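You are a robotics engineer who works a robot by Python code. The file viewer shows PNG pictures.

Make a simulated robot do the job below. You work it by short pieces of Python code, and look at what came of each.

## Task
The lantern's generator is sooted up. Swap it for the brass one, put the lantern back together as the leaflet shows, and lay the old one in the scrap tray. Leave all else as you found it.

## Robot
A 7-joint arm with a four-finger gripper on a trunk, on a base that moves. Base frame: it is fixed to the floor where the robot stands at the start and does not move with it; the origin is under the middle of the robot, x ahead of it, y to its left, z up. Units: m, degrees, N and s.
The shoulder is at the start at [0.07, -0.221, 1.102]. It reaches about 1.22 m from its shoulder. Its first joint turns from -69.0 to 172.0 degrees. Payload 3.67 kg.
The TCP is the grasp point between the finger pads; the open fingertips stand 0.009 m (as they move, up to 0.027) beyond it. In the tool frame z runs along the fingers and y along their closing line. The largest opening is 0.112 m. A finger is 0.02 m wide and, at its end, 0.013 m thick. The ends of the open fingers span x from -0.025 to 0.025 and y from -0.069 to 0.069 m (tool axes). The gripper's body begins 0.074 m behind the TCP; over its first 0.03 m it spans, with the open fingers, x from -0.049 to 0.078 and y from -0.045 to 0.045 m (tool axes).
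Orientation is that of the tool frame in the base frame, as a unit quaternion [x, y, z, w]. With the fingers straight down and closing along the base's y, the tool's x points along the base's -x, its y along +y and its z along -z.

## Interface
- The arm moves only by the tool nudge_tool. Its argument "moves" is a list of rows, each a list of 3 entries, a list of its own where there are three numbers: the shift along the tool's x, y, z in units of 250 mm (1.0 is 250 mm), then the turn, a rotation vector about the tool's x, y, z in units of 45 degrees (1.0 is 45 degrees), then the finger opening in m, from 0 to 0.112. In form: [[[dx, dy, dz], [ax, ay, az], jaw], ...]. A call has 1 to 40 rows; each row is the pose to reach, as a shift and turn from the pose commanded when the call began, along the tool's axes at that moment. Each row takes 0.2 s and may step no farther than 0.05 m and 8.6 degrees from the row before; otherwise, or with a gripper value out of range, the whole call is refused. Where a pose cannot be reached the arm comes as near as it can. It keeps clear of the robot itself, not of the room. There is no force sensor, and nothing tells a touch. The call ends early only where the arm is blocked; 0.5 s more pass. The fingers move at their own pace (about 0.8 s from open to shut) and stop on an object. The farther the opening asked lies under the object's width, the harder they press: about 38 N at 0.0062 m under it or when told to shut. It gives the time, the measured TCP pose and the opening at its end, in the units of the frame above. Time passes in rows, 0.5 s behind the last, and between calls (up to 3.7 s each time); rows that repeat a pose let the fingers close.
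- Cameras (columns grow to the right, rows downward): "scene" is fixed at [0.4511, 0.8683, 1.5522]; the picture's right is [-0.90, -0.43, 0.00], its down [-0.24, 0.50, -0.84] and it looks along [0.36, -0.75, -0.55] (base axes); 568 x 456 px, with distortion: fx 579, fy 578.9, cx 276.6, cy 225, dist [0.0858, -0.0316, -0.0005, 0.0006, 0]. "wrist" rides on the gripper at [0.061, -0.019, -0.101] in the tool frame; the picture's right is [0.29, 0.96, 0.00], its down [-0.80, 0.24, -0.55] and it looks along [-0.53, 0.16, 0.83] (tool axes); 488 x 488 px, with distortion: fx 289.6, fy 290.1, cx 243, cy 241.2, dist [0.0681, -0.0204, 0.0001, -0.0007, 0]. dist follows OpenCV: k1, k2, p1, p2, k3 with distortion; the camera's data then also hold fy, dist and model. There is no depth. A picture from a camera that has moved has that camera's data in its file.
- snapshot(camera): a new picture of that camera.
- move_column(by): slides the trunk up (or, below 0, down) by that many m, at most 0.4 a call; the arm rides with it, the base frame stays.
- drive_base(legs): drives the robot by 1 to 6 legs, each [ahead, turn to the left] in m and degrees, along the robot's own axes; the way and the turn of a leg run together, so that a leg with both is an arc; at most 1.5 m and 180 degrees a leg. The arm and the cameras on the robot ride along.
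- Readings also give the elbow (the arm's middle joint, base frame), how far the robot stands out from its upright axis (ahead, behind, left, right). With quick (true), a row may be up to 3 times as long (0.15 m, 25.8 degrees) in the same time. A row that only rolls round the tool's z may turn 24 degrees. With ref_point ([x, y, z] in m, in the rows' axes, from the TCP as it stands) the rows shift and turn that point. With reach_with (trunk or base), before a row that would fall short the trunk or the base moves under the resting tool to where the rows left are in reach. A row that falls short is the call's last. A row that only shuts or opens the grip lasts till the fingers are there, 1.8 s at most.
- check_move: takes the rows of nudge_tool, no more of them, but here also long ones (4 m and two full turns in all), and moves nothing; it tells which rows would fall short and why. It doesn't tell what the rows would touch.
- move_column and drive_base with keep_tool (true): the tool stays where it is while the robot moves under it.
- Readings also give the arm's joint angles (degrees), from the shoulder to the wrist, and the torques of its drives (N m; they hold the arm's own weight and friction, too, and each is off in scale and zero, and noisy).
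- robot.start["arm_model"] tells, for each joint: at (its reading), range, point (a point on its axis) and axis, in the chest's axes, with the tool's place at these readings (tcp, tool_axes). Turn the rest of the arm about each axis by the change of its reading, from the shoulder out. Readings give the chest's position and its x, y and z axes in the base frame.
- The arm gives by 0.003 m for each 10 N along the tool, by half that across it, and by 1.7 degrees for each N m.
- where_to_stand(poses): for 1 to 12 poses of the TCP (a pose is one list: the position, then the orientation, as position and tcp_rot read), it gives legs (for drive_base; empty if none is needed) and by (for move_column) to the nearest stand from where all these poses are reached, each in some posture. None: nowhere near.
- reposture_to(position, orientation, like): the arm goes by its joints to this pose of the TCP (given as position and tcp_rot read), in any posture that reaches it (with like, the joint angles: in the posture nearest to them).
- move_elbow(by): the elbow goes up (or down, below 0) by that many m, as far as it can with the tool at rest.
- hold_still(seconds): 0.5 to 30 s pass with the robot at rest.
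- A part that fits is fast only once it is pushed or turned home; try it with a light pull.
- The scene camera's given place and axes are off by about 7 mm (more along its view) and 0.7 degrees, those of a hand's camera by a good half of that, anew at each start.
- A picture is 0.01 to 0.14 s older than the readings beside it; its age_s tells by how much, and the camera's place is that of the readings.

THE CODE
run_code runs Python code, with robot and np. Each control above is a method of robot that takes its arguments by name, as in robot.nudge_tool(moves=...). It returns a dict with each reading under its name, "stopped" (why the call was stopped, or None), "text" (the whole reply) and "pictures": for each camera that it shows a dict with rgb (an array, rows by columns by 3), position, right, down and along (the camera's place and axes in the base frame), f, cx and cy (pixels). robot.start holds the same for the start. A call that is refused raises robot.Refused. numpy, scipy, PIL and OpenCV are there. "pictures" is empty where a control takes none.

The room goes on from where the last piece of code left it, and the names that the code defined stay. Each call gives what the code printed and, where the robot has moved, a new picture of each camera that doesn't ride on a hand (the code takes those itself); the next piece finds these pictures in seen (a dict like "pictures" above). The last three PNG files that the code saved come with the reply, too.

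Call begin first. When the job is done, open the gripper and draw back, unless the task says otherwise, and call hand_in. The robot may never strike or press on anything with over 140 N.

Request:
begin()

```text
The code runs in /workdir/runs/start0.
clock: 0.0
position: [0.4462, 0.3008, 1.1575]
tcp_rot: [0.001, 1.0, -0.001, -0.001]
opening: 0.1121
joint angles: [120.9, -1.0, 94.9, 99.8, 121.1, 88.6, -78.2]
joint torques: [35.49, 12.42, 17.79, -9.82, 0.28, 0.42, -0.18]
elbow: [0.5147, -0.1761, 1.3719]
trunk travel left (down, up): [-0.55, 0.29]
robot x, y, heading: [-0.0007, -0.0019, 0.3]
stands out: [0.603, 0.28, 0.379, 0.3]
chest position: [0.0011, -0.001, 1.1034]
chest axes: [[1.0, 0.0, -0.0002], [0.0, 1.0, 0.0001], [0.0002, -0.0001, 1.0]]
at 0 s; pictures: scene
```

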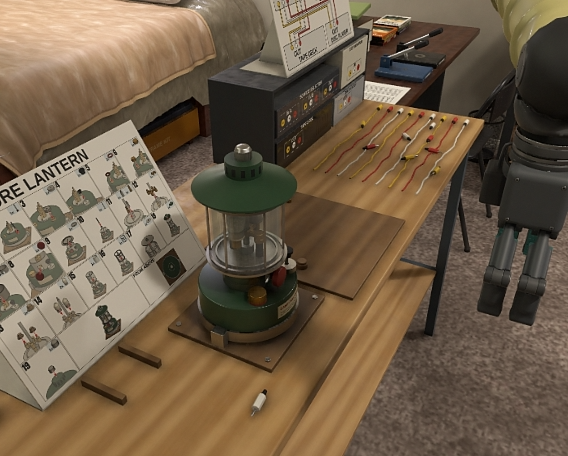

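```python
from PIL import Image
import cv2
print({k:v for k,v in robot.start.items() if k not in('pictures',)})
r=robot.snapshot(camera='wrist')
p=r['pictures']['wrist']
print({k:v for k,v in p.items() if k!='rgb'})
Image.fromarray(p['rgb']).resize((976,976),Image.LANCZOS).save('w.png')
s=robot.start['pictures']['scene']
print({k:v for k,v in s.items() if k!='rgb'})
Image.fromarray(s['rgb']).resize((1420,1140),Image.LANCZOS).save('s.png')
```

```text
{'stopped': None, 'text': 'clock: 0.0\nposition: [0.4462, 0.3008, 1.1575]\ntcp_rot: [0.001, 1.0, -0.001, -0.001]\nopening: 0.1121\njoint angles: [120.9, -1.0, 94.9, 99.8, 121.1, 88.6, -78.2]\njoint torques: [35.49, 12.42, 17.79, -9.82, 0.28, 0.42, -0.18]\nelbow: [0.5147, -0.1761, 1.3719]\ntrunk travel left (down, up): [-0.55, 0.29]\nrobot x, y, heading: [-0.0007, -0.0019, 0.3]\nstands out: [0.603, 0.28, 0.379, 0.3]\nchest position: [0.0011, -0.001, 1.1034]\nchest axes: [[1.0, 0.0, -0.0002], [0.0, 1.0, 0.0001], [0.0002, -0.0001, 1.0]]', 'clock': 0.0, 'position': [0.4462, 0.3008, 1.1575], 'tcp_rot': [0.001, 1.0, -0.001, -0.001], 'opening': 0.1121, 'joint angles': [120.9, -1.0, 94.9, 99.8, 121.1, 88.6, -78.2], 'joint torques': [35.49, 12.42, 17.79, -9.82, 0.28, 0.42, -0.18], 'elbow': [0.5147, -0.1761, 1.3719], 'trunk travel left (down, up)': [-0.55, 0.29], 'robot x, y, heading': [-0.0007, -0.0019, 0.3], 'stands out': [0.603, 0.28, 0.379, 0.3], 'chest position': [0.0011, -0.001, 1.1034], 'chest axes': [[1.0, 0.0, -0.0002], [0.0, 1.0, 0.0001], [0.0002, -0.0001, 1.0]], 'arm_model': {'at': [120.94, -1.03, 94.94, 99.77, 121.14, 88.64, -78.16], 'range': [[-66.0, 170.0], [-23.0, 147.0], [-147.0, 147.0], [2.0, 144.0], [-164.0, 164.0], [-115.0, 115.0], [-172.0, 172.0]], 'point': [[0.0698, -0.1361, 0.0001], [0.0698, -0.2214, 0.0001], [0.2036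, -0.2186, 0.0803], [0.5135, -0.1757, 0.2698], [0.5127, -0.0185, 0.2851], [0.446, 0.3009, 0.2774], [0.4461, 0.3009, 0.2224]], 'axis': [[0.0, -1.0, 0.0001], [0.5142, -0.0001, -0.8576], [0.8575, 0.0179, 0.5142], [-0.511, -0.086, 0.8553], [-0.2042, 0.9786, -0.0236], [-0.9789, -0.2043, -0.0008], [0.0008, 0.0003, -1.0]], 'slides': [False, False, False, False, False, False, False], 'tcp': [0.4462, 0.301, 0.0559], 'tool_axes': [[-1.0, 0.0009, -0.0008], [0.0009, 1.0, 0.0003], [0.0008, 0.0003, -1.0]]}}
{'position': array([0.3856, 0.2829, 1.2587]), 'right': array([-0.2871,  0.9579,  0.0013]), 'down': array([0.7975, 0.2383, 0.5543]), 'along': array([ 0.5307,  0.1603, -0.8323]), 'f': 289.6, 'cx': 243.0, 'cy': 241.2, 'fy': 290.1, 'dist': array([ 0.0681, -0.0204,  0.0001, -0.0007,  0.    ]), 'model': 'radial', 'age_s': 0.091}
{'position': array([0.4511, 0.8683, 1.5522]), 'right': array([-0.9024, -0.431 ,  0.    ]), 'down': array([-0.2368,  0.4958, -0.8355]), 'along': array([ 0.3601, -0.7539, -0.5495]), 'f': 579.0, 'cx': 276.6, 'cy': 225.0, 'fy': 578.9, 'dist': array([ 0.0858, -0.0316, -0.0005,  0.0006,  0.    ]), 'model': 'radial', 'age_s': 0.096}
at 0 s; pictures: w.png, s.png
```

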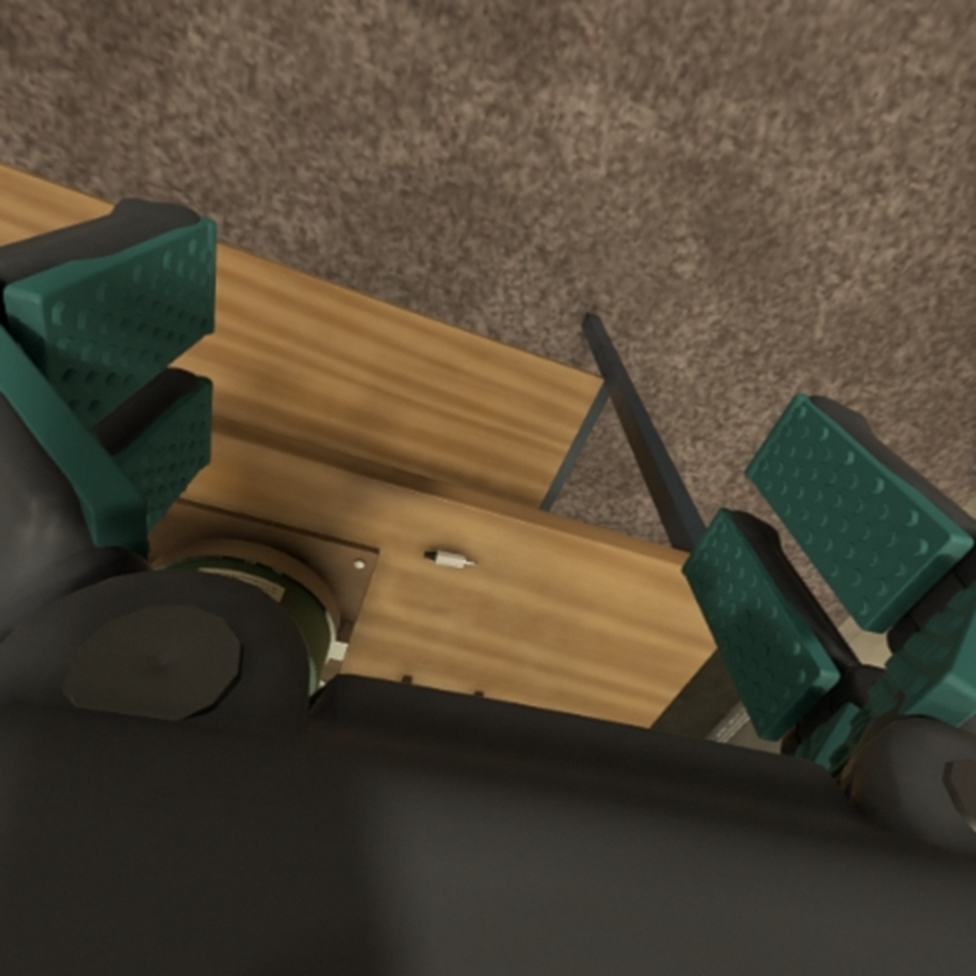

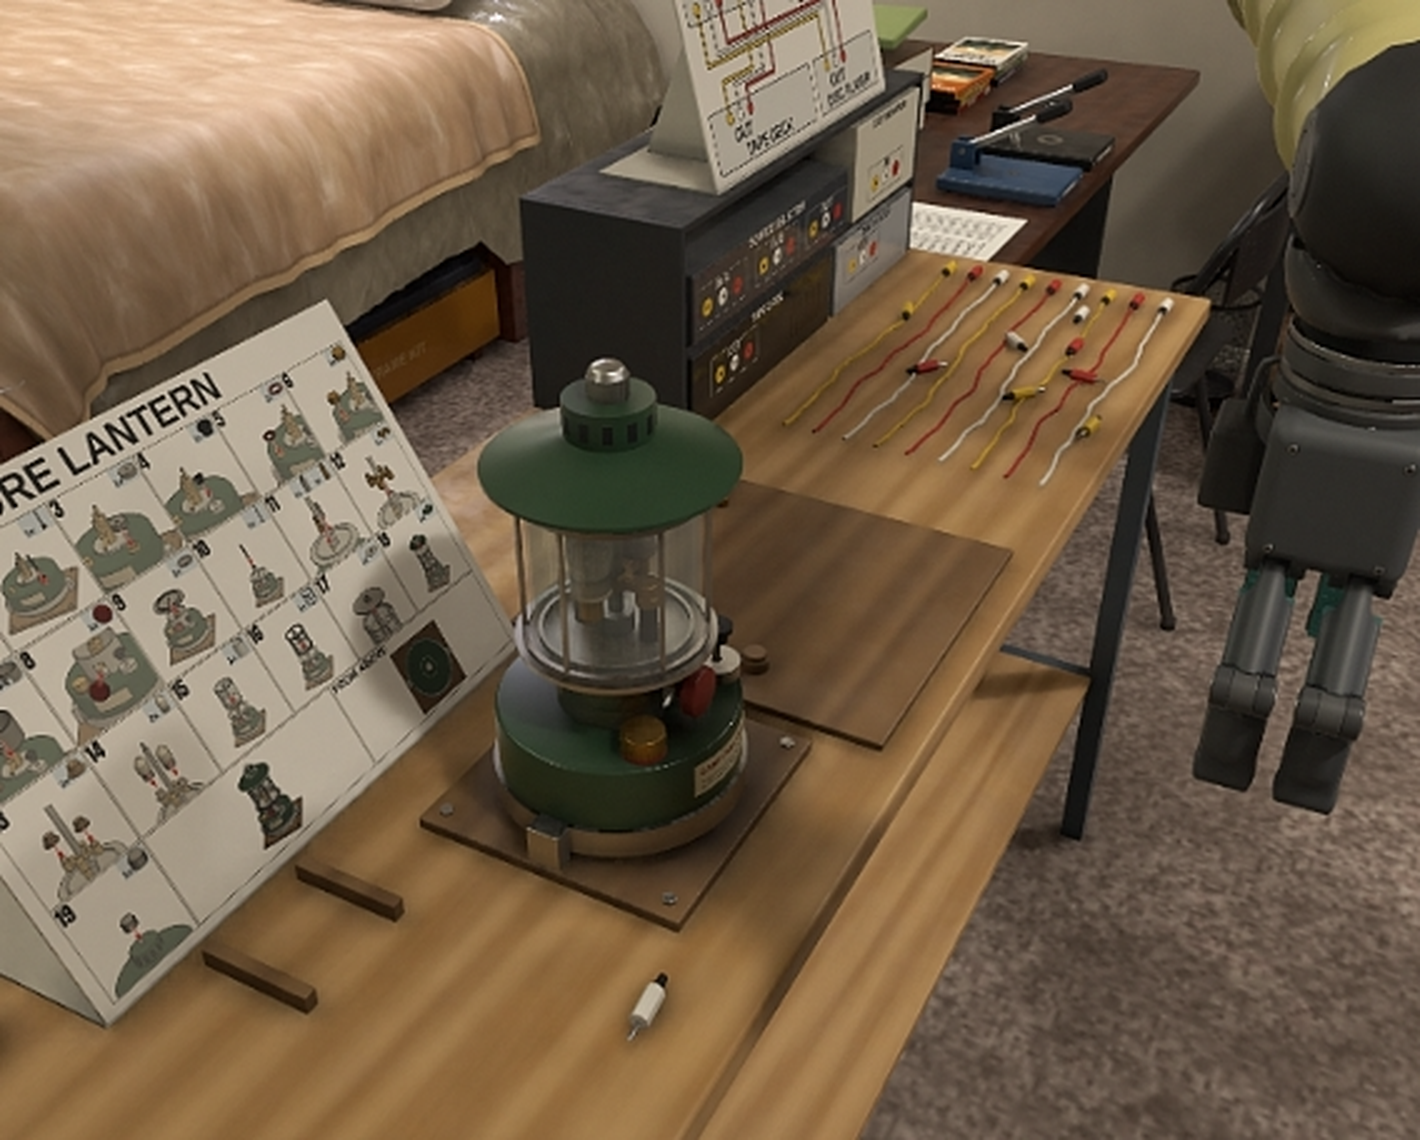

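```python
from scipy.spatial.transform import Rotation as Rot, Slerp
np.set_printoptions(precision=4,suppress=True,linewidth=150)
def K(p): return np.array([[p['f'],0,p['cx']],[0,p.get('fy',p['f']),p['cy']],[0,0,1.]])
def CR(p): return np.array([p['right'],p['down'],p['along']],float).T
def ray(p,u,v):
    x=cv2.undistortPoints(np.array([[[u,v]]],float),K(p),np.array(p['dist'],float))[0,0]
    d=CR(p)@np.array([x[0],x[1],1.]); return np.array(p['position'],float),d/np.linalg.norm(d)
def proj(p,X):
    X=np.atleast_2d(np.array(X,float)); Y=(X-np.array(p['position']))@CR(p)
    return cv2.projectPoints(Y,np.zeros(3),np.zeros(3),K(p),np.array(p['dist'],float))[0][:,0]
def onz(p,u,v,z):
    o,d=ray(p,u,v); return o+d*(z-o[2])/d[2]
def tri(*obs):
    A=np.zeros((3,3));b=np.zeros(3);rs=[]
    for p,u,v in obs:
        o,d=ray(p,u,v);M=np.eye(3)-np.outer(d,d);A+=M;b+=M@o;rs.append((o,M))
    X=np.linalg.solve(A,b); return X,np.array([np.linalg.norm(M@(X-o)) for o,M in rs])
S0=s;W0=p
print(tri((S0,259,402),(W0,224,280)))
print(tri((S0,268,359.3),(W0,179.5,282.5)))
print(tri((S0,271.5,371),(W0,190,275)))
```

```text
(array([0.7288, 0.3529, 0.8558]), array([0.0044, 0.0044]))
(array([0.7509, 0.2768, 0.863 ]), array([0.0042, 0.0042]))
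(array([0.7373, 0.291 , 0.8548]), array([0.0029, 0.0029]))
at 0 s; pictures: none, as the robot has not moved
```

```python
for n,(u,v) in dict(pl1=(168,330),pl2=(271.5,371),pl3=(324,296),leafL=(43,409),leafR=(205,257),board1=(352,299),board2=(404,220),rail1=(82,384),rail1b=(125,403),rail2=(119,349),rail2b=(160,366),edge=(277,455),edge2=(484,119),av=(275,170)).items():
    print(n,onz(S0,u,v,0.853))
c=(onz(S0,168,330,0.86)+onz(S0,324,296,0.86))/2;print(c)
for z in (0.9,0.95,1.0,1.05,1.1,1.15,1.2): print(z,proj(S0,[c[0],c[1],z]))
```

```text
pl1 [0.9361 0.2852 0.853 ]
pl2 [0.7353 0.2921 0.853 ]
pl3 [0.7272 0.0869 0.853 ]
leafL [1.0065 0.4985 0.853 ]
leafR [0.9893 0.0779 0.853 ]
board1 [0.6779 0.0725 0.853 ]
board2 [ 0.6631 -0.2309  0.853 ]
rail1 [0.9874 0.4388 0.853 ]
rail1b [0.9051 0.4403 0.853 ]
rail2 [0.9833 0.3562 0.853 ]
rail2b [0.9007 0.3586 0.853 ]
edge [0.6635 0.4225 0.853 ]
edge2 [ 0.5984 -0.8784  0.853 ]
av [ 1.0237 -0.321   0.853 ]
[0.8279 0.1929 0.86  ]
0.9 [[248.3594 294.8058]]
0.95 [[247.5795 271.929 ]]
1.0 [[246.7481 247.7632]]
1.05 [[245.8592 222.1732]]
1.1 [[244.9056 195.001 ]]
1.15 [[243.8791 166.0616]]
1.2 [[242.7703 135.1374]]
at 0 s; pictures: none, as the robot has not moved
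```

```python
ST={'last':r,'jaw':0.112}
PICS={}
def upd(r):
    if 'position' in r: ST['last']=r
    return r
def cur():
    r=ST['last']; return np.array(r['position'],float),Rot.from_quat(r['tcp_rot'])
def brief(r=None):
    r=r or ST['last']
    print('t',r['clock'],'pos',r['position'],'q',r['tcp_rot'],'open',r['opening'],'J',r['joint angles'],'stop',r['stopped'])
def rows_for(way,P0=None,R0=None,step=0.04,astep=7.5,jaw0=None):
    if P0 is None: P0,R0=cur()
    rows=[];Pp,Rp=P0,R0
    for (P,R,j) in way:
        P=np.array(P,float)
        ang=(Rp.inv()*R).magnitude()*180/np.pi
        n=max(1,int(np.ceil(max(np.linalg.norm(P-Pp)/step,ang/astep)-1e-9)))
        dv=(Rp.inv()*R).as_rotvec()
        for i in range(1,n+1):
            Pi=Pp+(P-Pp)*i/n;Ri=Rp*Rot.from_rotvec(dv*i/n)
            rows.append([list(map(float,R0.inv().apply(Pi-P0)/0.25)),list(map(float,(R0.inv()*Ri).as_rotvec(degrees=True)/45)),float(j)])
        Pp,Rp=P,R
    return rows
def check(P,R):
    P0,R0=cur()
    rows=[[list(map(float,R0.inv().apply(np.array(P)-P0)/0.25)),list(map(float,(R0.inv()*R).as_rotvec(degrees=True)/45)),ST['jaw']]]
    c=robot.check_move(moves=rows); print(c['text']); return c
def goto(P,R=None,jaw=None,step=0.04,astep=7.5,verbose=True,**kw):
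    if jaw is not None: ST['jaw']=jaw
    if R is None: R=cur()[1]
    for it in range(10):
        rows=rows_for([(P,R,ST['jaw'])],step=step,astep=astep)
        r=upd(robot.nudge_tool(moves=rows[:40],**kw))
        if r['stopped'] or len(rows)<=40: break
    if verbose or r['stopped']: brief(r)
    return r
def snap(name=None,cam='wrist'):
    r=robot.snapshot(camera=cam);upd(r);p=r['pictures'][cam]
    if name: PICS[name]=p
    return p
def show(p,fn,scale=2,crop=None,rot=0):
    im=Image.fromarray(p['rgb'])
    if crop: im=im.crop(crop)
    im=im.resize((int(im.width*scale),int(im.height*scale)),Image.BICUBIC)
    if rot: im=im.rotate(rot,expand=True,resample=Image.BICUBIC)
    im.save(fn)
def rect(p,fn,target,up=(0,0,1),f=600,size=(900,900),normal=None,gain=1):
    # re-render a picture through a virtual camera aimed at target with given up
    o=np.array(p['position']);a=np.array(target,float)-o;a/=np.linalg.norm(a)
    rt=np.cross(a,up);rt/=np.linalg.norm(rt);dn=np.cross(a,rt)
    u,v=np.meshgrid(np.arange(size[0])-size[0]/2,np.arange(size[1])-size[1]/2)
    D=a[None,None]+u[...,None]/f*rt+v[...,None]/f*dn
    Y=D@CR(p);x=Y[...,0]/Y[...,2];y=Y[...,1]/Y[...,2];r2=x*x+y*y;k=p['dist']
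    s=1+k[0]*r2+k[1]*r2*r2
    mx=(x*s+2*k[2]*x*y+k[3]*(r2+2*x*x))*p['f']+p['cx'];my=(y*s+k[2]*(r2+2*y*y)+2*k[3]*x*y)*p['fy']+p['cy']
    bad=(Y[...,2]<=0)|(r2>2.5);mx[bad]=-10
    im=cv2.remap(p['rgb'],mx.astype(np.float32),my.astype(np.float32),cv2.INTER_CUBIC)
    im=np.clip(im.astype(float)*gain,0,255).astype(np.uint8)
    if fn: Image.fromarray(im).save(fn)
    return dict(rgb=im,position=o,right=rt,down=dn,along=a,f=f,fy=f,cx=size[0]/2,cy=size[1]/2,dist=np.zeros(5))
def RD(yaw=0,pitch=0,roll=0):
    # fingers down; pitch>0 leans the fingers forward; yaw about base z; roll about tool z
    return Rot.from_euler('z',yaw,degrees=True)*Rot.from_euler('y',-pitch,degrees=True)*Rot.from_quat([0,1,0,0])*Rot.from_euler('z',roll,degrees=True)
goto([0.45,0.3,1.40],RD())
goto([0.68,0.3,1.40],RD())
p=snap('o1');show(p,'w.png',rot=180)
```

```text
Traceback (most recent call last):
  File "code4", line 65, in <module>
    goto([0.45,0.3,1.40],RD())
    ~~~~^^^^^^^^^^^^^^^^^^^^^^
  File "code4", line 33, in goto
    rows=rows_for([(P,R,ST['jaw'])],step=step,astep=astep)
  File "code4", line 13, in rows_for
    if P0 is None: P0,R0=cur()
                         ~~~^^
  File "code4", line 8, in cur
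    r=ST['last']; return np.array(r['position'],float),Rot.from_quat(r['tcp_rot'])
                                  ~^^^^^^^^^^^^
KeyError: 'position'
at 0 s; pictures: none, as the robot has not moved
```

```python
ST['last']=robot.start
goto([0.45,0.3,1.40],RD())
goto([0.68,0.3,1.40],RD())
p=snap('o1');show(p,'w.png',rot=180)
```

```text
t 1.9 pos [0.4487, 0.2983, 1.4028] q [0.0, 1.0, -0.001, -0.001] open 0.1121 J [135.2, -3.0, 101.5, 76.9, 133.7, 105.2, -89.2] stop None
t 3.6 pos [0.6817, 0.2999, 1.3987] q [0.0, 1.0, 0.001, -0.002] open 0.1121 J [129.8, -12.3, 90.8, 43.4, 124.4, 111.7, -117.2] stop None
at 4 s; pictures: scene, w.png
```

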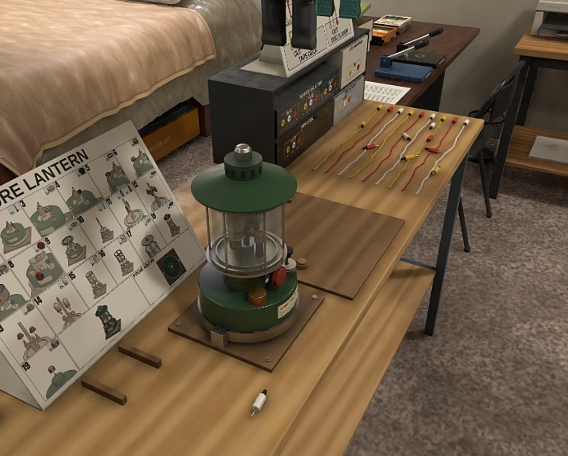

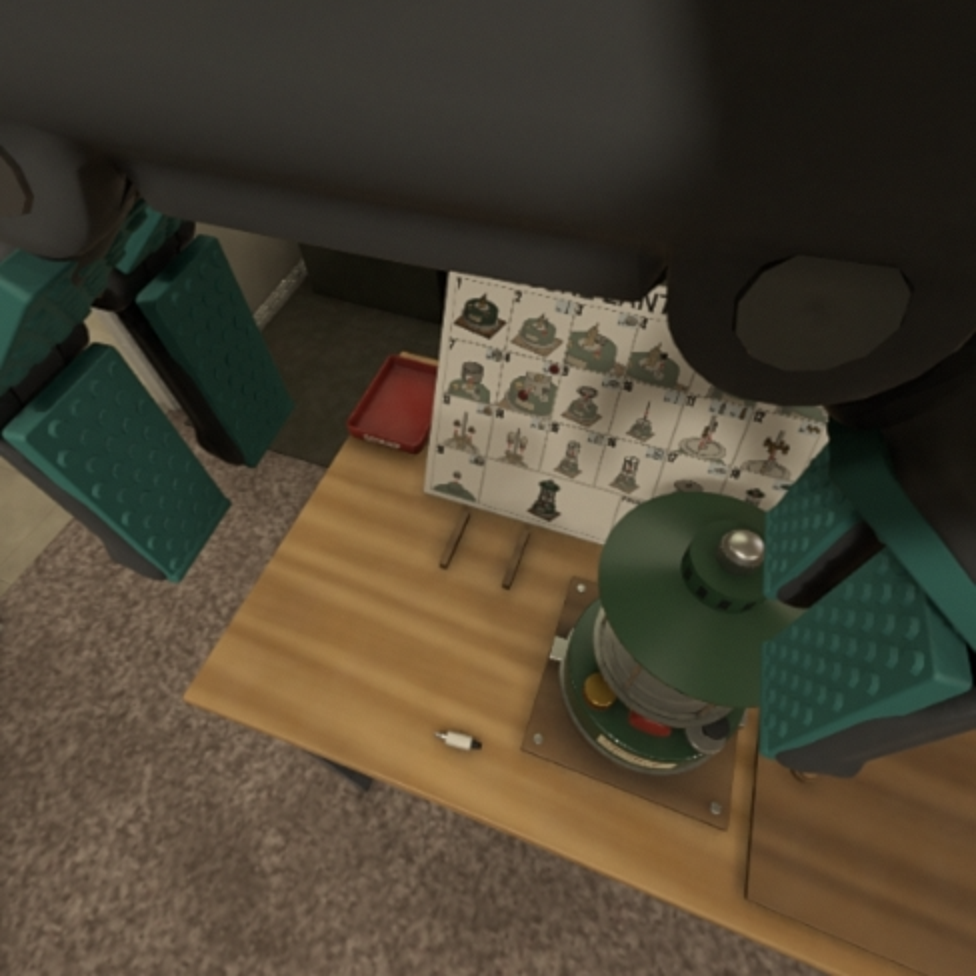

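```python
r=upd(robot.move_column(by=0.2,keep_tool=True));brief(r)
goto([0.70,-0.05,1.38],RD())
p=snap('o2');show(p,'w.png',rot=180)
print(r['text'])
```

```text
t 7.1 pos [0.682, 0.3004, 1.398] q [0.001, 1.0, 0.002, 0.002] open 0.1121 J [120.7, -4.0, 85.5, 69.5, 120.8, 94.4, -106.4] stop None
t 10.0 pos [0.7005, -0.0517, 1.3799] q [-0.001, 1.0, 0.0, 0.001] open 0.1121 J [121.1, 32.1, 82.3, 97.2, 117.0, 95.9, -115.3] stop None
clock: 7.1
position: [0.682, 0.3004, 1.398]
tcp_rot: [0.001, 1.0, 0.002, 0.002]
opening: 0.1121
joint angles: [120.7, -4.0, 85.5, 69.5, 120.8, 94.4, -106.4]
joint torques: [44.26, 10.52, 17.38, -8.67, 0.51, 0.34, -0.34]
elbow: [0.5138, -0.1468, 1.5639]
trunk travel left (down, up): [-0.75, 0.09]
robot x, y, heading: [-0.0007, -0.0019, 0.3]
stands out: [0.733, 0.28, 0.379, 0.3]
chest position: [-0.0004, 0.0008, 1.2996]
chest axes: [[1.0, 0.0, -0.0003], [0.0, 1.0, 0.0], [0.0003, 0.0, 1.0]]
at 10 s; pictures: scene, w.png
```

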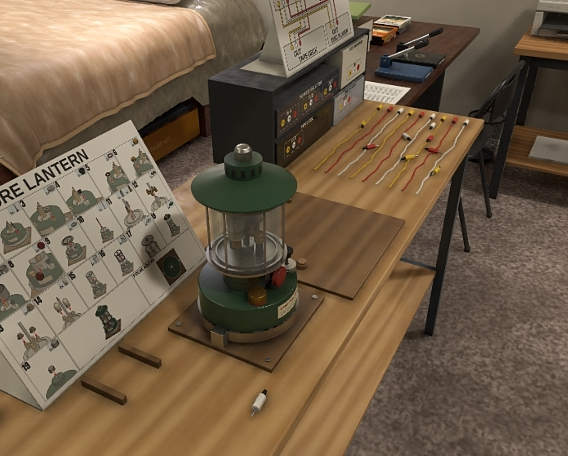

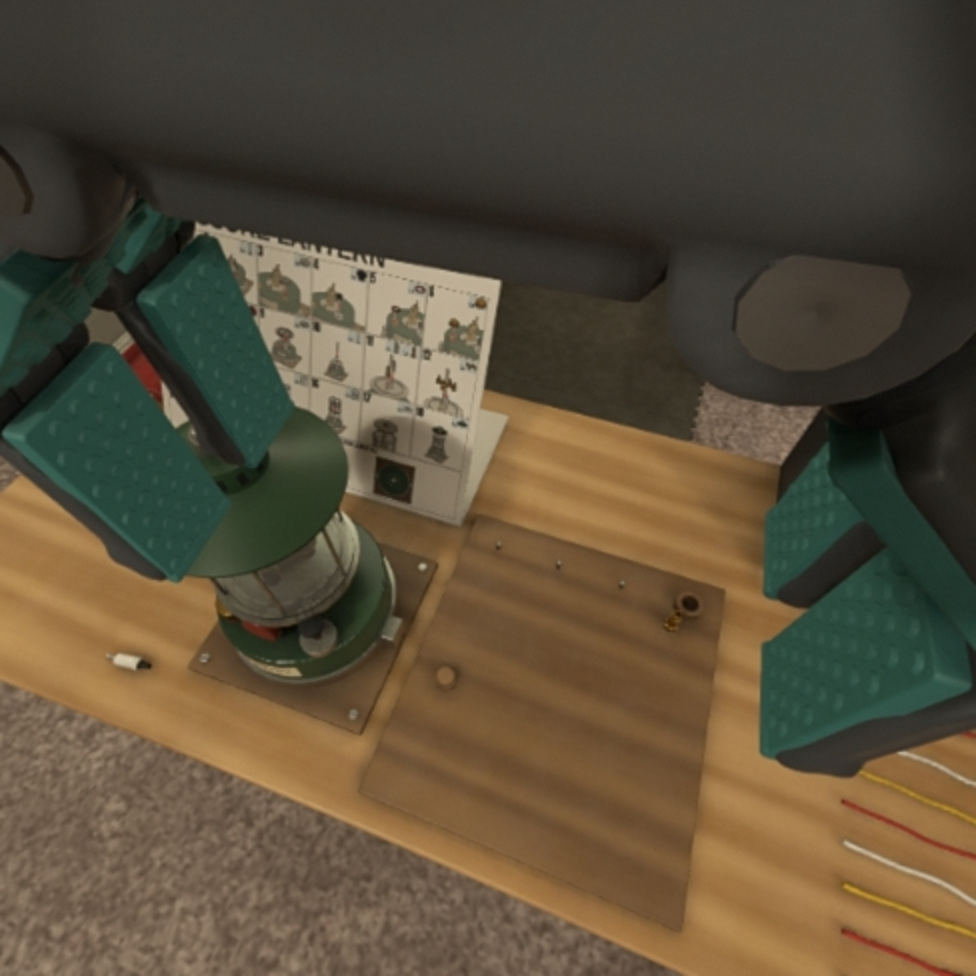

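```python
def u180(x,y,s=2): return (487.5-(x+0.5)/s+0.5-0.5+0.0, 487.5-(y+0.5)/s)
def u180(x,y,s=2): return (487.5-(x+0.5)/s, 487.5-(y+0.5)/s)
o1,o2=PICS['o1'],PICS['o2']
print('TR',tri((S0,131,121),(o2,*u180(500,281))))
print('BR',tri((S0,205,257),(o2,*u180(460,524))))
print('BL',tri((S0,43,409),(o1,*u180(426,493))))
print('nut top',tri((S0,243,147),(o1,*u180(742,545))))
print('plate c',tri((S0,271.5,371),(o1,*u180(523,750)),(o2,*u180(192,666))))
print('plate c2',tri((o1,*u180(725,827)),(o2,*u180(361,731))))
print('screw',tri((o1,*u180(538,738)),(o2,*u180(205,657))))
print('screw',tri((o1,*u180(716,808)),(o2,*u180(354,714))))
for n,xy in dict(peg1=(498,546),peg2=(558,566),peg3=(621,585),sock=(689,604),gen=(672,625),knob=(446,677),c1=(476,517),c2=(725,590),c3=(681,929),c4=(360,791)).items(): print(n,onz(o2,*u180(*xy),0.86))
print('tray',[onz(o1,*u180(*xy),0.87) for xy in [(348,430),(418,452),(390,355)]])
print('corner',onz(o1,*u180(186,697),0.852))
```

```text
TR (array([1.1343, 0.0635, 1.1085]), array([0.0065, 0.0065]))
BR (array([0.9913, 0.0703, 0.845 ]), array([0.0034, 0.0034]))
BL (array([1.0152, 0.4908, 0.8378]), array([0.0027, 0.0027]))
nut top (array([0.8343, 0.1806, 1.174 ]), array([0.0008, 0.0008]))
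plate c (array([0.7367, 0.2853, 0.8485]), array([0.0025, 0.0044, 0.0029]))
plate c2 (array([0.7251, 0.0849, 0.864 ]), array([0.0018, 0.0018]))
screw (array([0.7462, 0.2692, 0.8698]), array([0.0018, 0.0018]))
screw (array([0.7366, 0.0961, 0.8718]), array([0.0019, 0.0019]))
peg1 [0.9632 0.0124 0.86  ]
peg2 [ 0.9581 -0.063   0.86  ]
peg3 [ 0.9555 -0.138   0.86  ]
sock [ 0.9548 -0.2147  0.86  ]
gen [ 0.9243 -0.1993  0.86  ]
knob [0.7976 0.0217 0.86  ]
c1 [0.9946 0.0501 0.86  ]
c2 [ 0.9842 -0.2519  0.86  ]
c3 [ 0.6606 -0.2342  0.86  ]
c4 [0.6753 0.065  0.86  ]
tray [array([1.0608, 0.6198, 0.87  ]), array([1.0528, 0.513 , 0.87  ]), array([1.2151, 0.6192, 0.87  ])]
corner [0.6859 0.64   0.852 ]
at 10 s; pictures: none, as the robot has not moved
```

```python
goto([0.55,-0.05,1.40],RD())
r=upd(robot.drive_base(legs=[[0,40],[0.26,0],[0,-40]]));print(r['text'])
```

```text
t 12.1 pos [0.5478, -0.0478, 1.4013] q [0.0, 1.0, 0.001, -0.001] open 0.1121 J [127.4, 37.2, 85.8, 114.7, 124.9, 94.4, -102.2] stop None
clock: 17.9
position: [0.7476, 0.1379, 1.4011]
tcp_rot: [-0.012, 1.0, 0.001, -0.001]
opening: 0.1121
joint angles: [127.4, 37.2, 85.8, 114.6, 124.8, 94.4, -102.3]
joint torques: [35.46, -4.76, 15.99, -9.71, 0.29, 0.43, -0.27]
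elbow: [0.6279, -0.326, 1.566]
trunk travel left (down, up): [-0.75, 0.09]
robot x, y, heading: [0.1974, 0.168, 1.4]
stands out: [0.6, 0.28, 0.3, 0.585]
chest position: [0.1966, 0.1715, 1.3021]
chest axes: [[0.9997, 0.0243, -0.0005], [-0.0243, 0.9997, -0.0001], [0.0005, 0.0001, 1.0]]
at 18 s; pictures: scene
```

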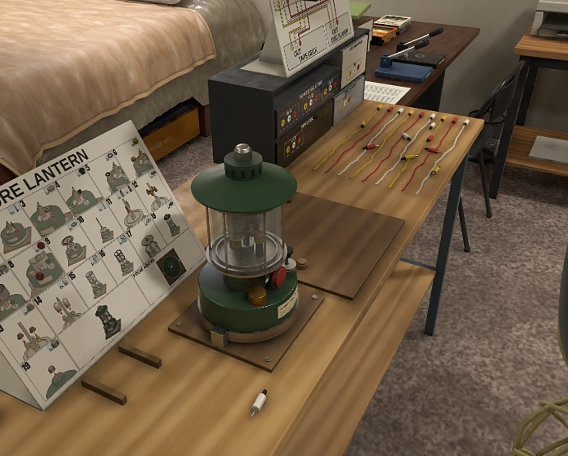

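```python
CAM=np.array([0.061,-0.019,-0.101])
P_,R_=Rot.from_quat(robot.start['tcp_rot']),None
CAMR=Rot.from_quat(robot.start['tcp_rot']).inv().as_matrix()@CR(W0)
print(CAMR, Rot.from_quat(robot.start['tcp_rot']).inv().apply(W0['position']-np.array(robot.start['position'])))
def viewpose(target,R,dist,uv=(250,215)):
    d=CAMR@np.array([(uv[0]-243)/289.6,(uv[1]-241.2)/290.1,1]);d/=np.linalg.norm(d)
    return np.array(target)-R.apply(d)*dist-R.apply(CAM)
BL=np.array([1.012,0.493,0.848]);BRr=np.array([0.992,0.071,0.848]);ex=(BRr-BL)/np.linalg.norm(BRr-BL)
ey=np.array([1.134,0.064,1.108])-BRr;ey-=ex*(ey@ex);ey/=np.linalg.norm(ey)
def LP(a,b): return BL+ex*a+ey*b
def plane(p,fn,O,ax,ay,a0,a1,b0,b1,ppm=4000,gain=1):
    a,b=np.meshgrid(np.arange(a0,a1,1/ppm),np.arange(b1,b0,-1/ppm))
    X=np.array(O)+a[...,None]*np.array(ax)+b[...,None]*np.array(ay)
    Y=(X-p['position'])@CR(p);x=Y[...,0]/Y[...,2];y=Y[...,1]/Y[...,2];r2=x*x+y*y;k=p['dist']
    s=1+k[0]*r2+k[1]*r2*r2
    mx=(x*s+2*k[2]*x*y+k[3]*(r2+2*x*x))*p['f']+p['cx'];my=(y*s+k[2]*(r2+2*y*y)+2*k[3]*x*y)*p['fy']+p['cy']
    mx[(Y[...,2]<=0)|(r2>2.5)]=-10
    im=cv2.remap(p['rgb'],mx.astype(np.float32),my.astype(np.float32),cv2.INTER_CUBIC)
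    im=np.clip(im.astype(float)*gain,0,255).astype(np.uint8)
    if fn: Image.fromarray(im).save(fn)
    return im
R=RD(0,15)
P=viewpose(LP(0.21,0.19),R,0.33);print(P)
goto([P[0]-0.03,P[1],1.36],R);goto(P,R)
p=snap('l0');show(p,'w.png',rot=180);plane(p,'l.png',BL,ex,ey,-0.01,0.43,-0.01,0.31,3000,1.3);
```

```text
[[ 0.289  -0.7959 -0.532 ]
 [ 0.9573  0.2388  0.163 ]
 [-0.0026 -0.5564  0.8309]] [ 0.0608 -0.0182 -0.101 ]
[0.9594 0.2438 1.174 ]
t 20.2 pos [0.9336, 0.2436, 1.3574] q [0.0, 0.992, 0.0, 0.13] open 0.1121 J [122.0, 22.4, 79.4, 96.2, 105.2, 85.1, -107.1] stop None
t 21.8 pos [0.9575, 0.2439, 1.1737] q [0.0, 0.991, -0.001, 0.13] open 0.1121 J [112.0, 22.1, 72.0, 100.2, 93.8, 74.4, -102.0] stop None
at 22 s; pictures: scene, w.png, l.png
```

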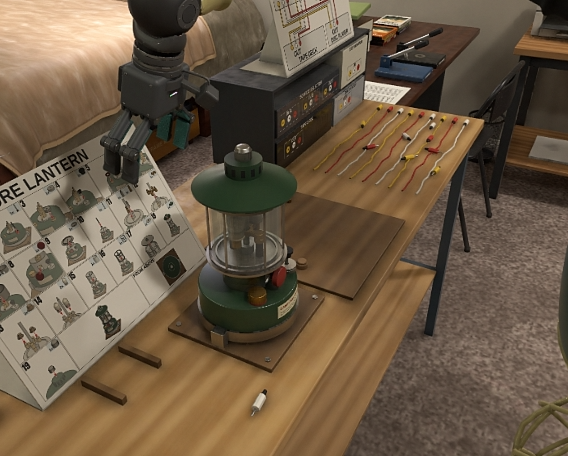

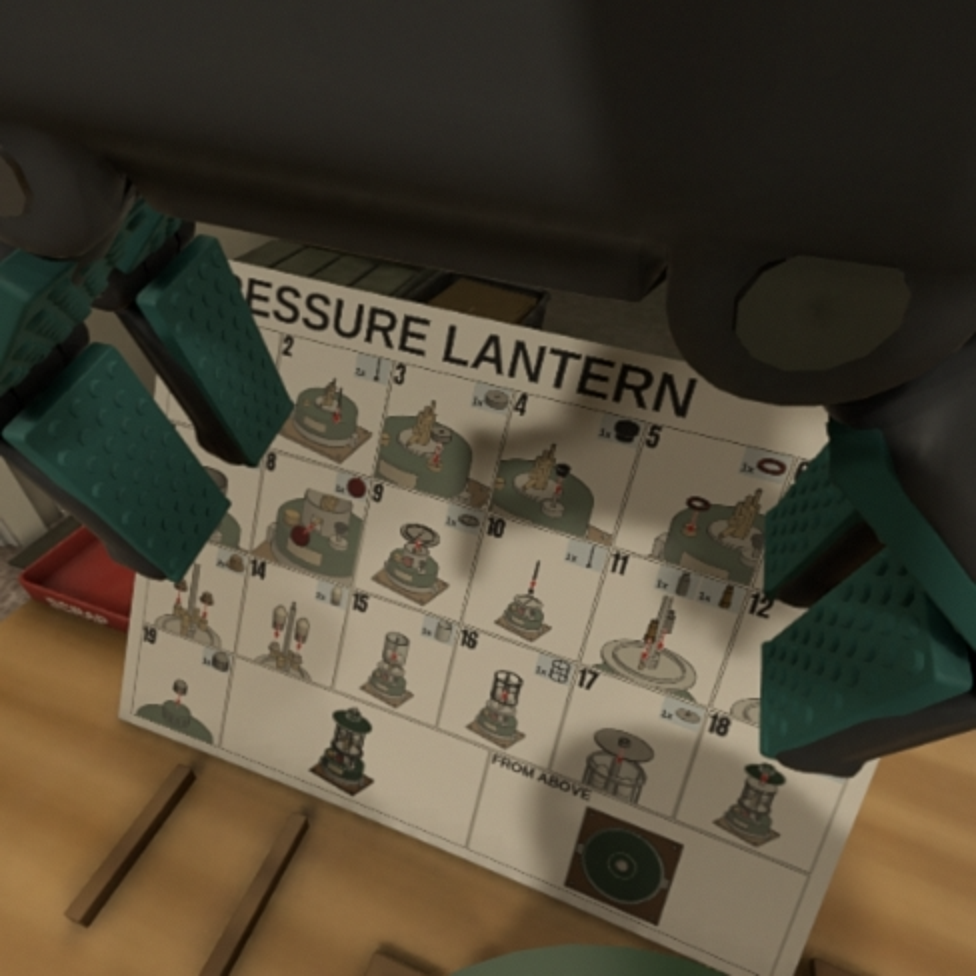

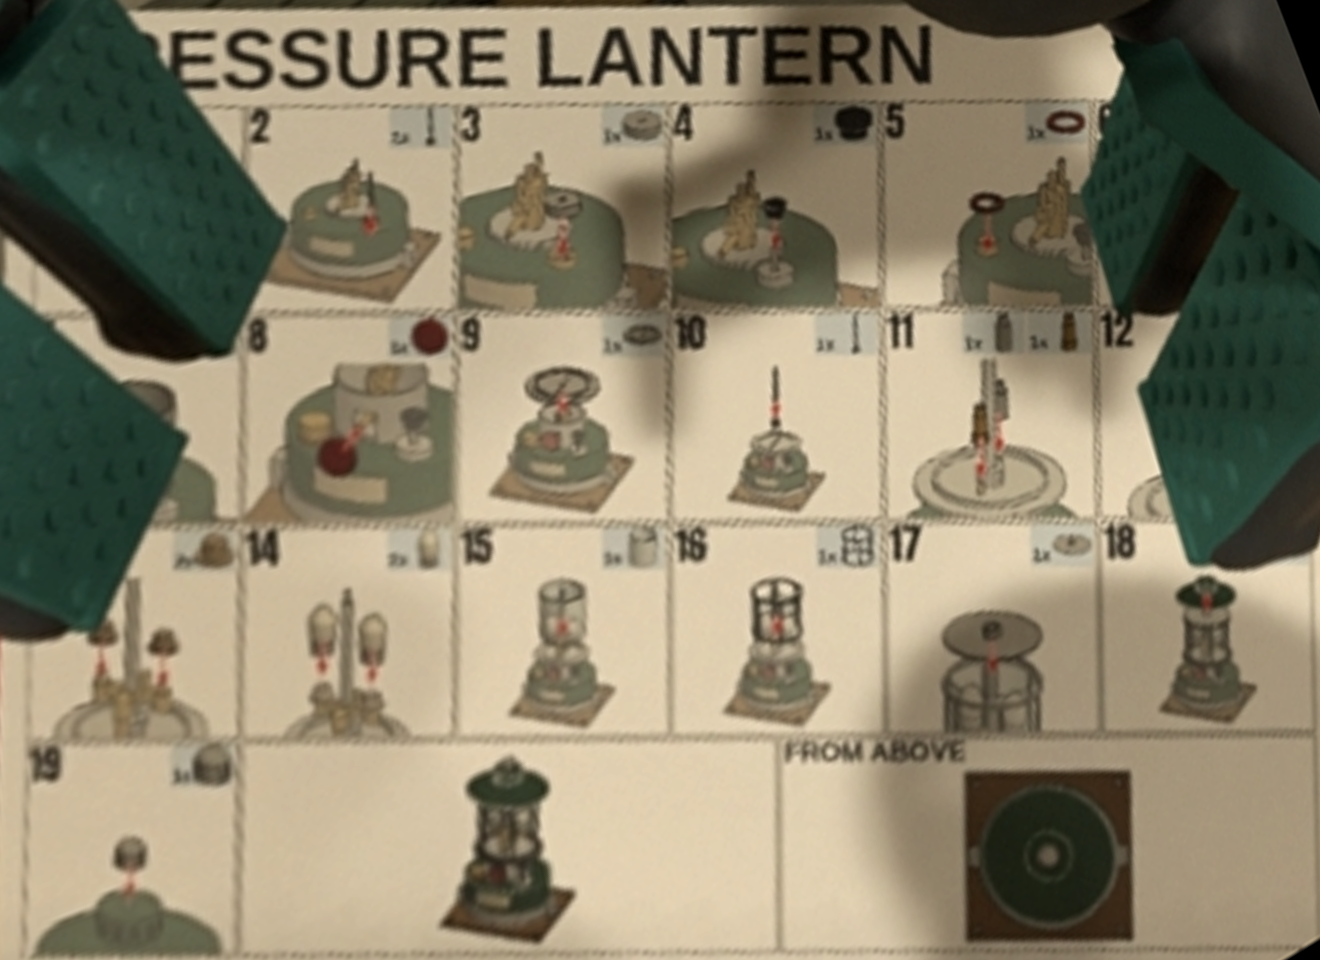

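```python
nL=np.cross(ex,ey)
LC=np.array([0.833,0.182])
def gpts(P,R,jaw=0.112):
    h=jaw/2+0.013
    pts=[[sx*0.025,sy*h,0.012] for sx in(-1,1) for sy in(-1,1)]+[[x,y,z] for x in(-0.049,0.085) for y in(-0.05,0.05) for z in(-0.074,-0.13)]
    return P+R.apply(np.array(pts))
def clear(P,R):
    g=gpts(P,R);dl=((g-BL)@nL).min()
    rr=np.linalg.norm(g[:,:2]-LC,axis=1)
    dh=np.maximum(rr-0.09,g[:,2]-1.18).min()
    return round(dl,3),round(dh,3)
V=[(0.355,0.171,5,0.19),(0.355,0.10,-5,0.2),(0.22,0.11,-5,0.2),(0.075,0.09,12,0.19)]
for a,b,pt,d in V:
    R=RD(0,pt);P=viewpose(LP(a,b),R,d);print(P,clear(P,R))
a,b,pt,d=V[0];R=RD(0,pt);P=viewpose(LP(a,b),R,d)
goto([1.02,P[1],1.17],R);goto(P,R)
p=snap('l1');plane(p,'l.png',BL,ex,ey,0.21,0.43,0.06,0.28,5500,1.4);
```

```text
[1.0468 0.1224 1.0613] (np.float64(0.026), np.float64(0.028))
[1.0205 0.1224 1.0125] (np.float64(0.026), np.float64(0.02))
[1.0317 0.257  1.0212] (np.float64(0.026), np.float64(0.033))
[1.0137 0.4039 0.9861] (np.float64(0.031), np.float64(0.096))
t 23.1 pos [1.0179, 0.1211, 1.1725] q [-0.002, 0.999, 0.002, 0.047] open 0.1121 J [109.3, 30.5, 72.3, 91.7, 102.0, 79.3, -120.6] stop None
t 24.8 pos [1.0474, 0.1217, 1.0619] q [0.003, 0.999, 0.002, 0.042] open 0.1121 J [102.6, 28.1, 68.9, 87.3, 98.0, 73.0, -121.5] stop None
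at 25 s; pictures: scene, l.png
```

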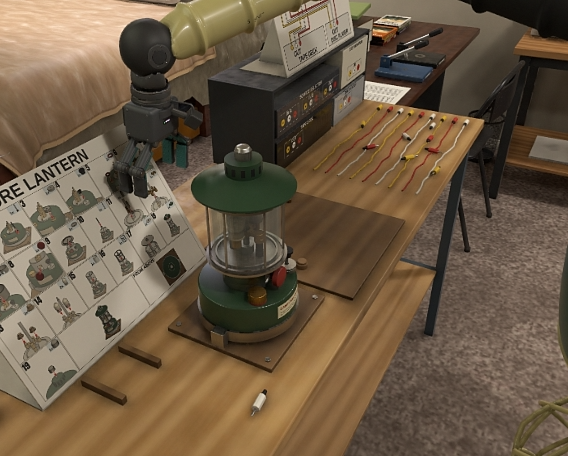

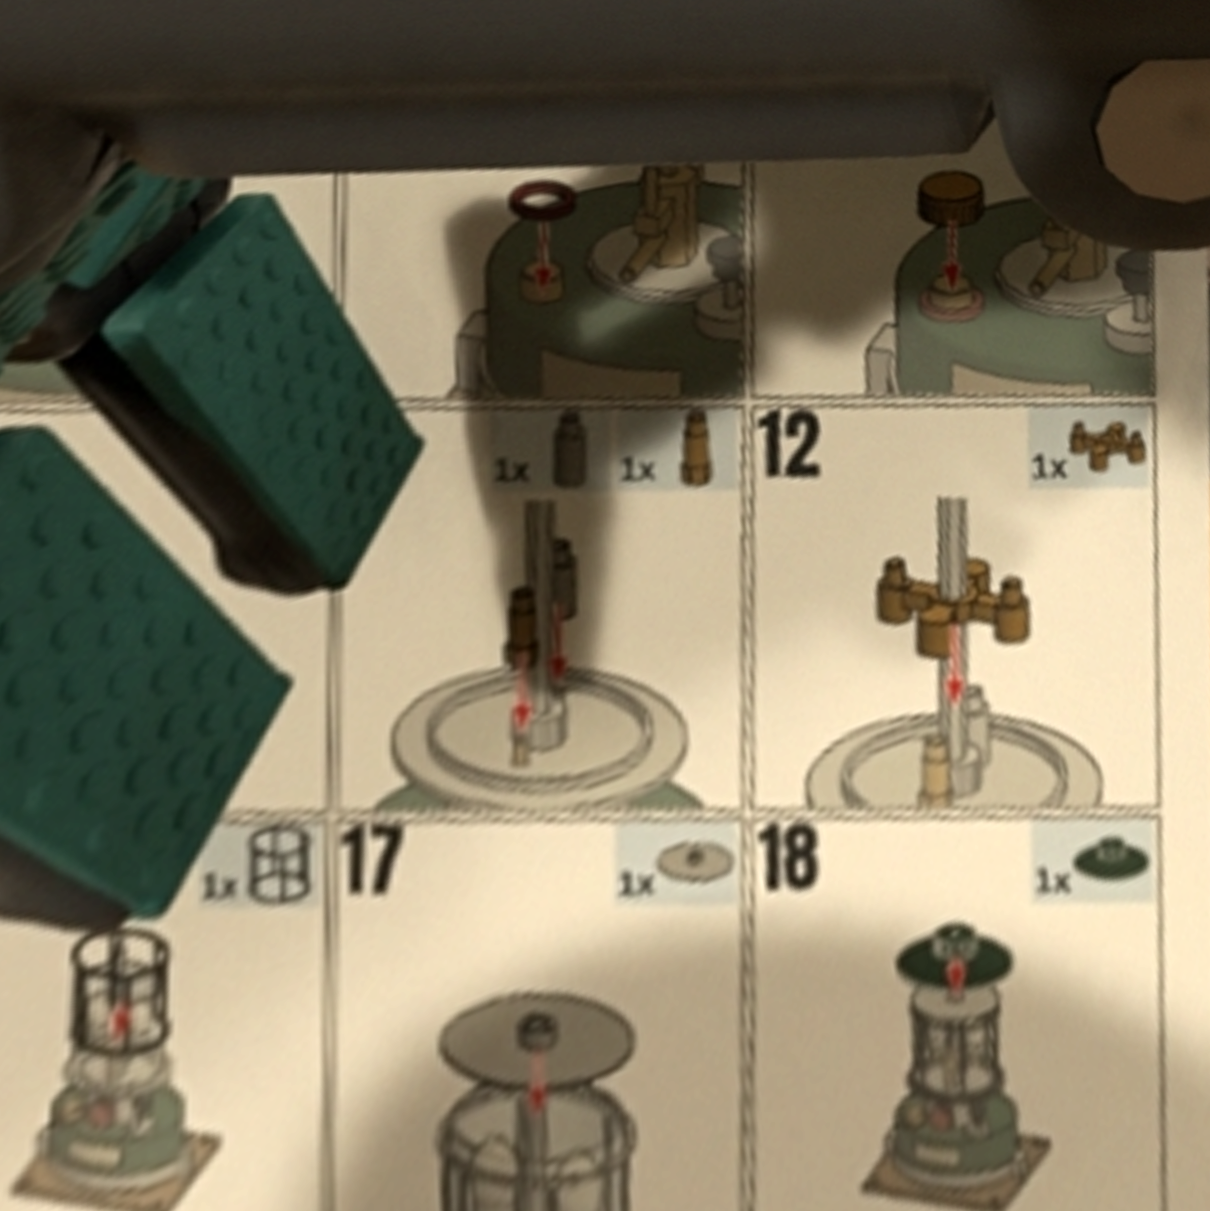

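```python
R=RD(0,0);P=viewpose(LP(0.22,0.12),R,0.2);print(P,clear(P,R))
goto([1.035,0.25,1.07],R);goto(P,R)
p=snap('l2');plane(p,'l.png',BL,ex,ey,0.11,0.33,0.0,0.22,5500,1.4);
a,b,pt,d=V[3];R=RD(0,pt);P=viewpose(LP(a,b),R,d)
goto([1.02,P[1],1.04],RD(0,0));goto(P,R)
p=snap('l3');plane(p,'l2.png',BL,ex,ey,-0.01,0.21,-0.01,0.2,5500,1.4);
```

```text
[1.0299 0.2567 1.0277] (np.float64(0.03), np.float64(0.025))
t 26.7 pos [1.0347, 0.2518, 1.0703] q [-0.002, 1.0, -0.002, 0.002] open 0.1121 J [100.9, 15.7, 72.0, 79.0, 103.2, 77.7, -118.5] stop None
t 27.5 pos [1.0283, 0.2559, 1.026] q [0.0, 1.0, -0.002, -0.004] open 0.1121 J [98.4, 15.2, 70.7, 78.9, 101.9, 75.4, -117.7] stop None
t 28.8 pos [1.0221, 0.4042, 1.0408] q [0.002, 1.0, 0.001, 0.001] open 0.1121 J [97.2, 0.5, 72.9, 66.4, 103.8, 77.5, -115.1] stop None
t 29.7 pos [1.012, 0.4038, 0.984] q [-0.002, 0.995, 0.002, 0.105] open 0.1121 J [97.6, 1.7, 67.0, 76.0, 91.2, 66.5, -103.9] stop None
at 30 s; pictures: scene, l.png, l2.png
```

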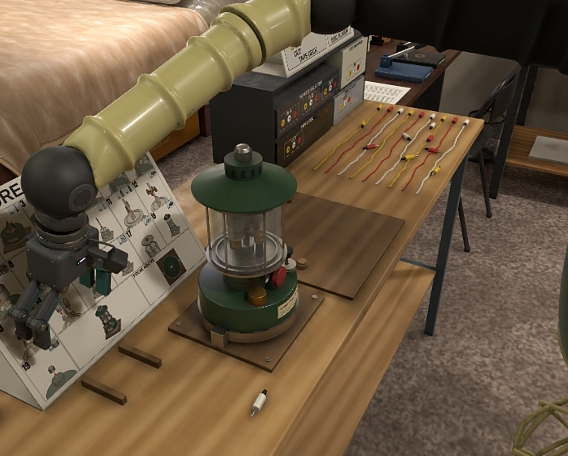

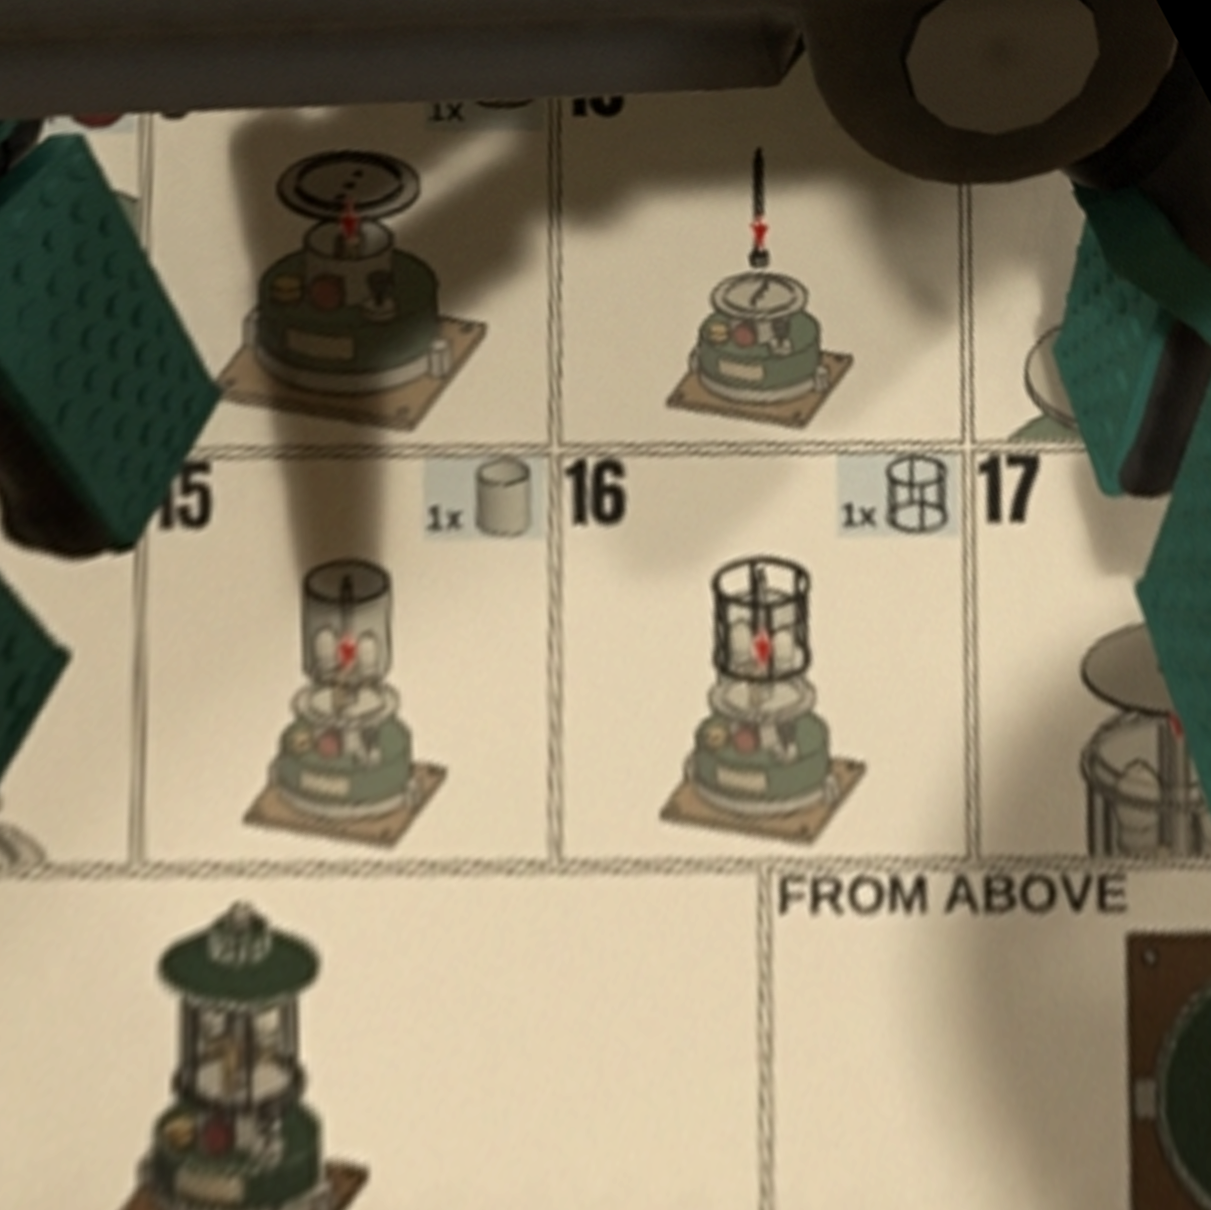

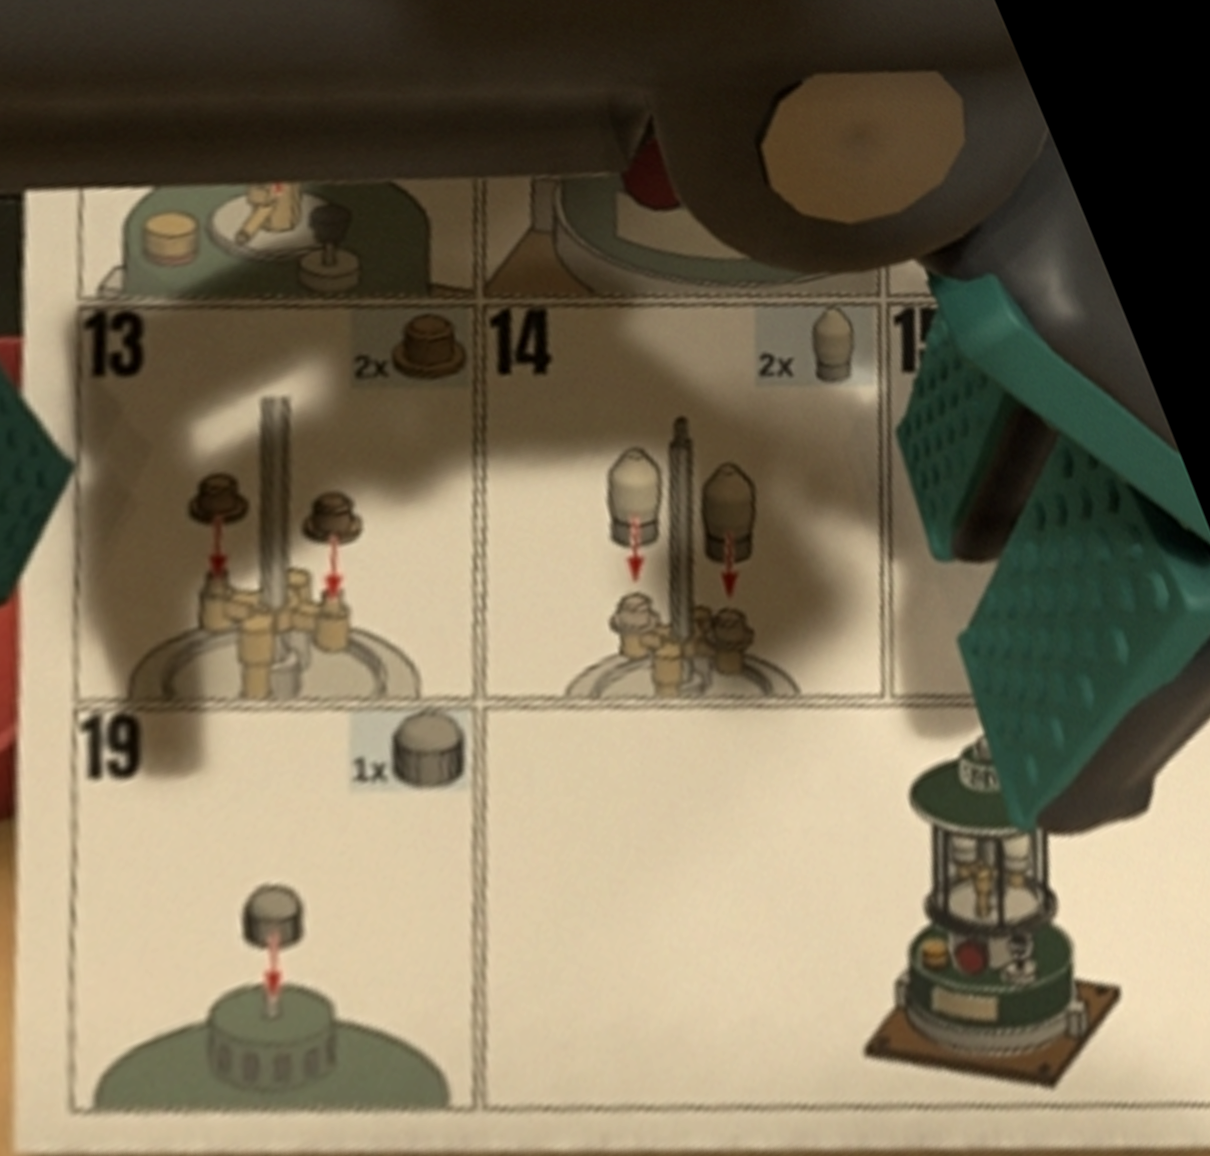

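```python
goto([1.0,0.404,1.06],RD(0,0));goto([0.98,0.404,1.30],RD(0,0))
goto([0.85,-0.1,1.30],RD(0,0))
R=RD(0,15);P=viewpose([0.95,-0.1,0.87],R,0.33);print(P,clear(P,R))
goto(P,R)
p=snap('b1');show(p,'w.png',rot=180)
```

```text
t 30.4 pos [0.999, 0.4059, 1.0611] q [0.001, 1.0, 0.001, 0.001] open 0.1121 J [99.3, 1.8, 73.2, 71.1, 104.4, 77.6, -112.1] stop None
t 32.1 pos [0.9807, 0.4044, 1.3004] q [0.001, 1.0, -0.003, 0.0] open 0.1121 J [112.2, 2.0, 81.6, 68.0, 113.3, 92.0, -113.8] stop None
t 36.1 pos [0.8528, -0.1012, 1.2988] q [0.001, 1.0, 0.0, -0.001] open 0.1121 J [120.2, 58.4, 78.1, 111.7, 109.6, 97.4, -125.7] stop None
[ 0.8163 -0.1351  1.0293] (np.float64(0.203), np.float64(0.158))
t 38.2 pos [0.817, -0.1356, 1.0312] q [-0.002, 0.991, 0.004, 0.131] open 0.1121 J [104.3, 70.6, 66.6, 129.0, 74.1, 71.6, -117.8] stop None
at 38 s; pictures: scene, w.png
```

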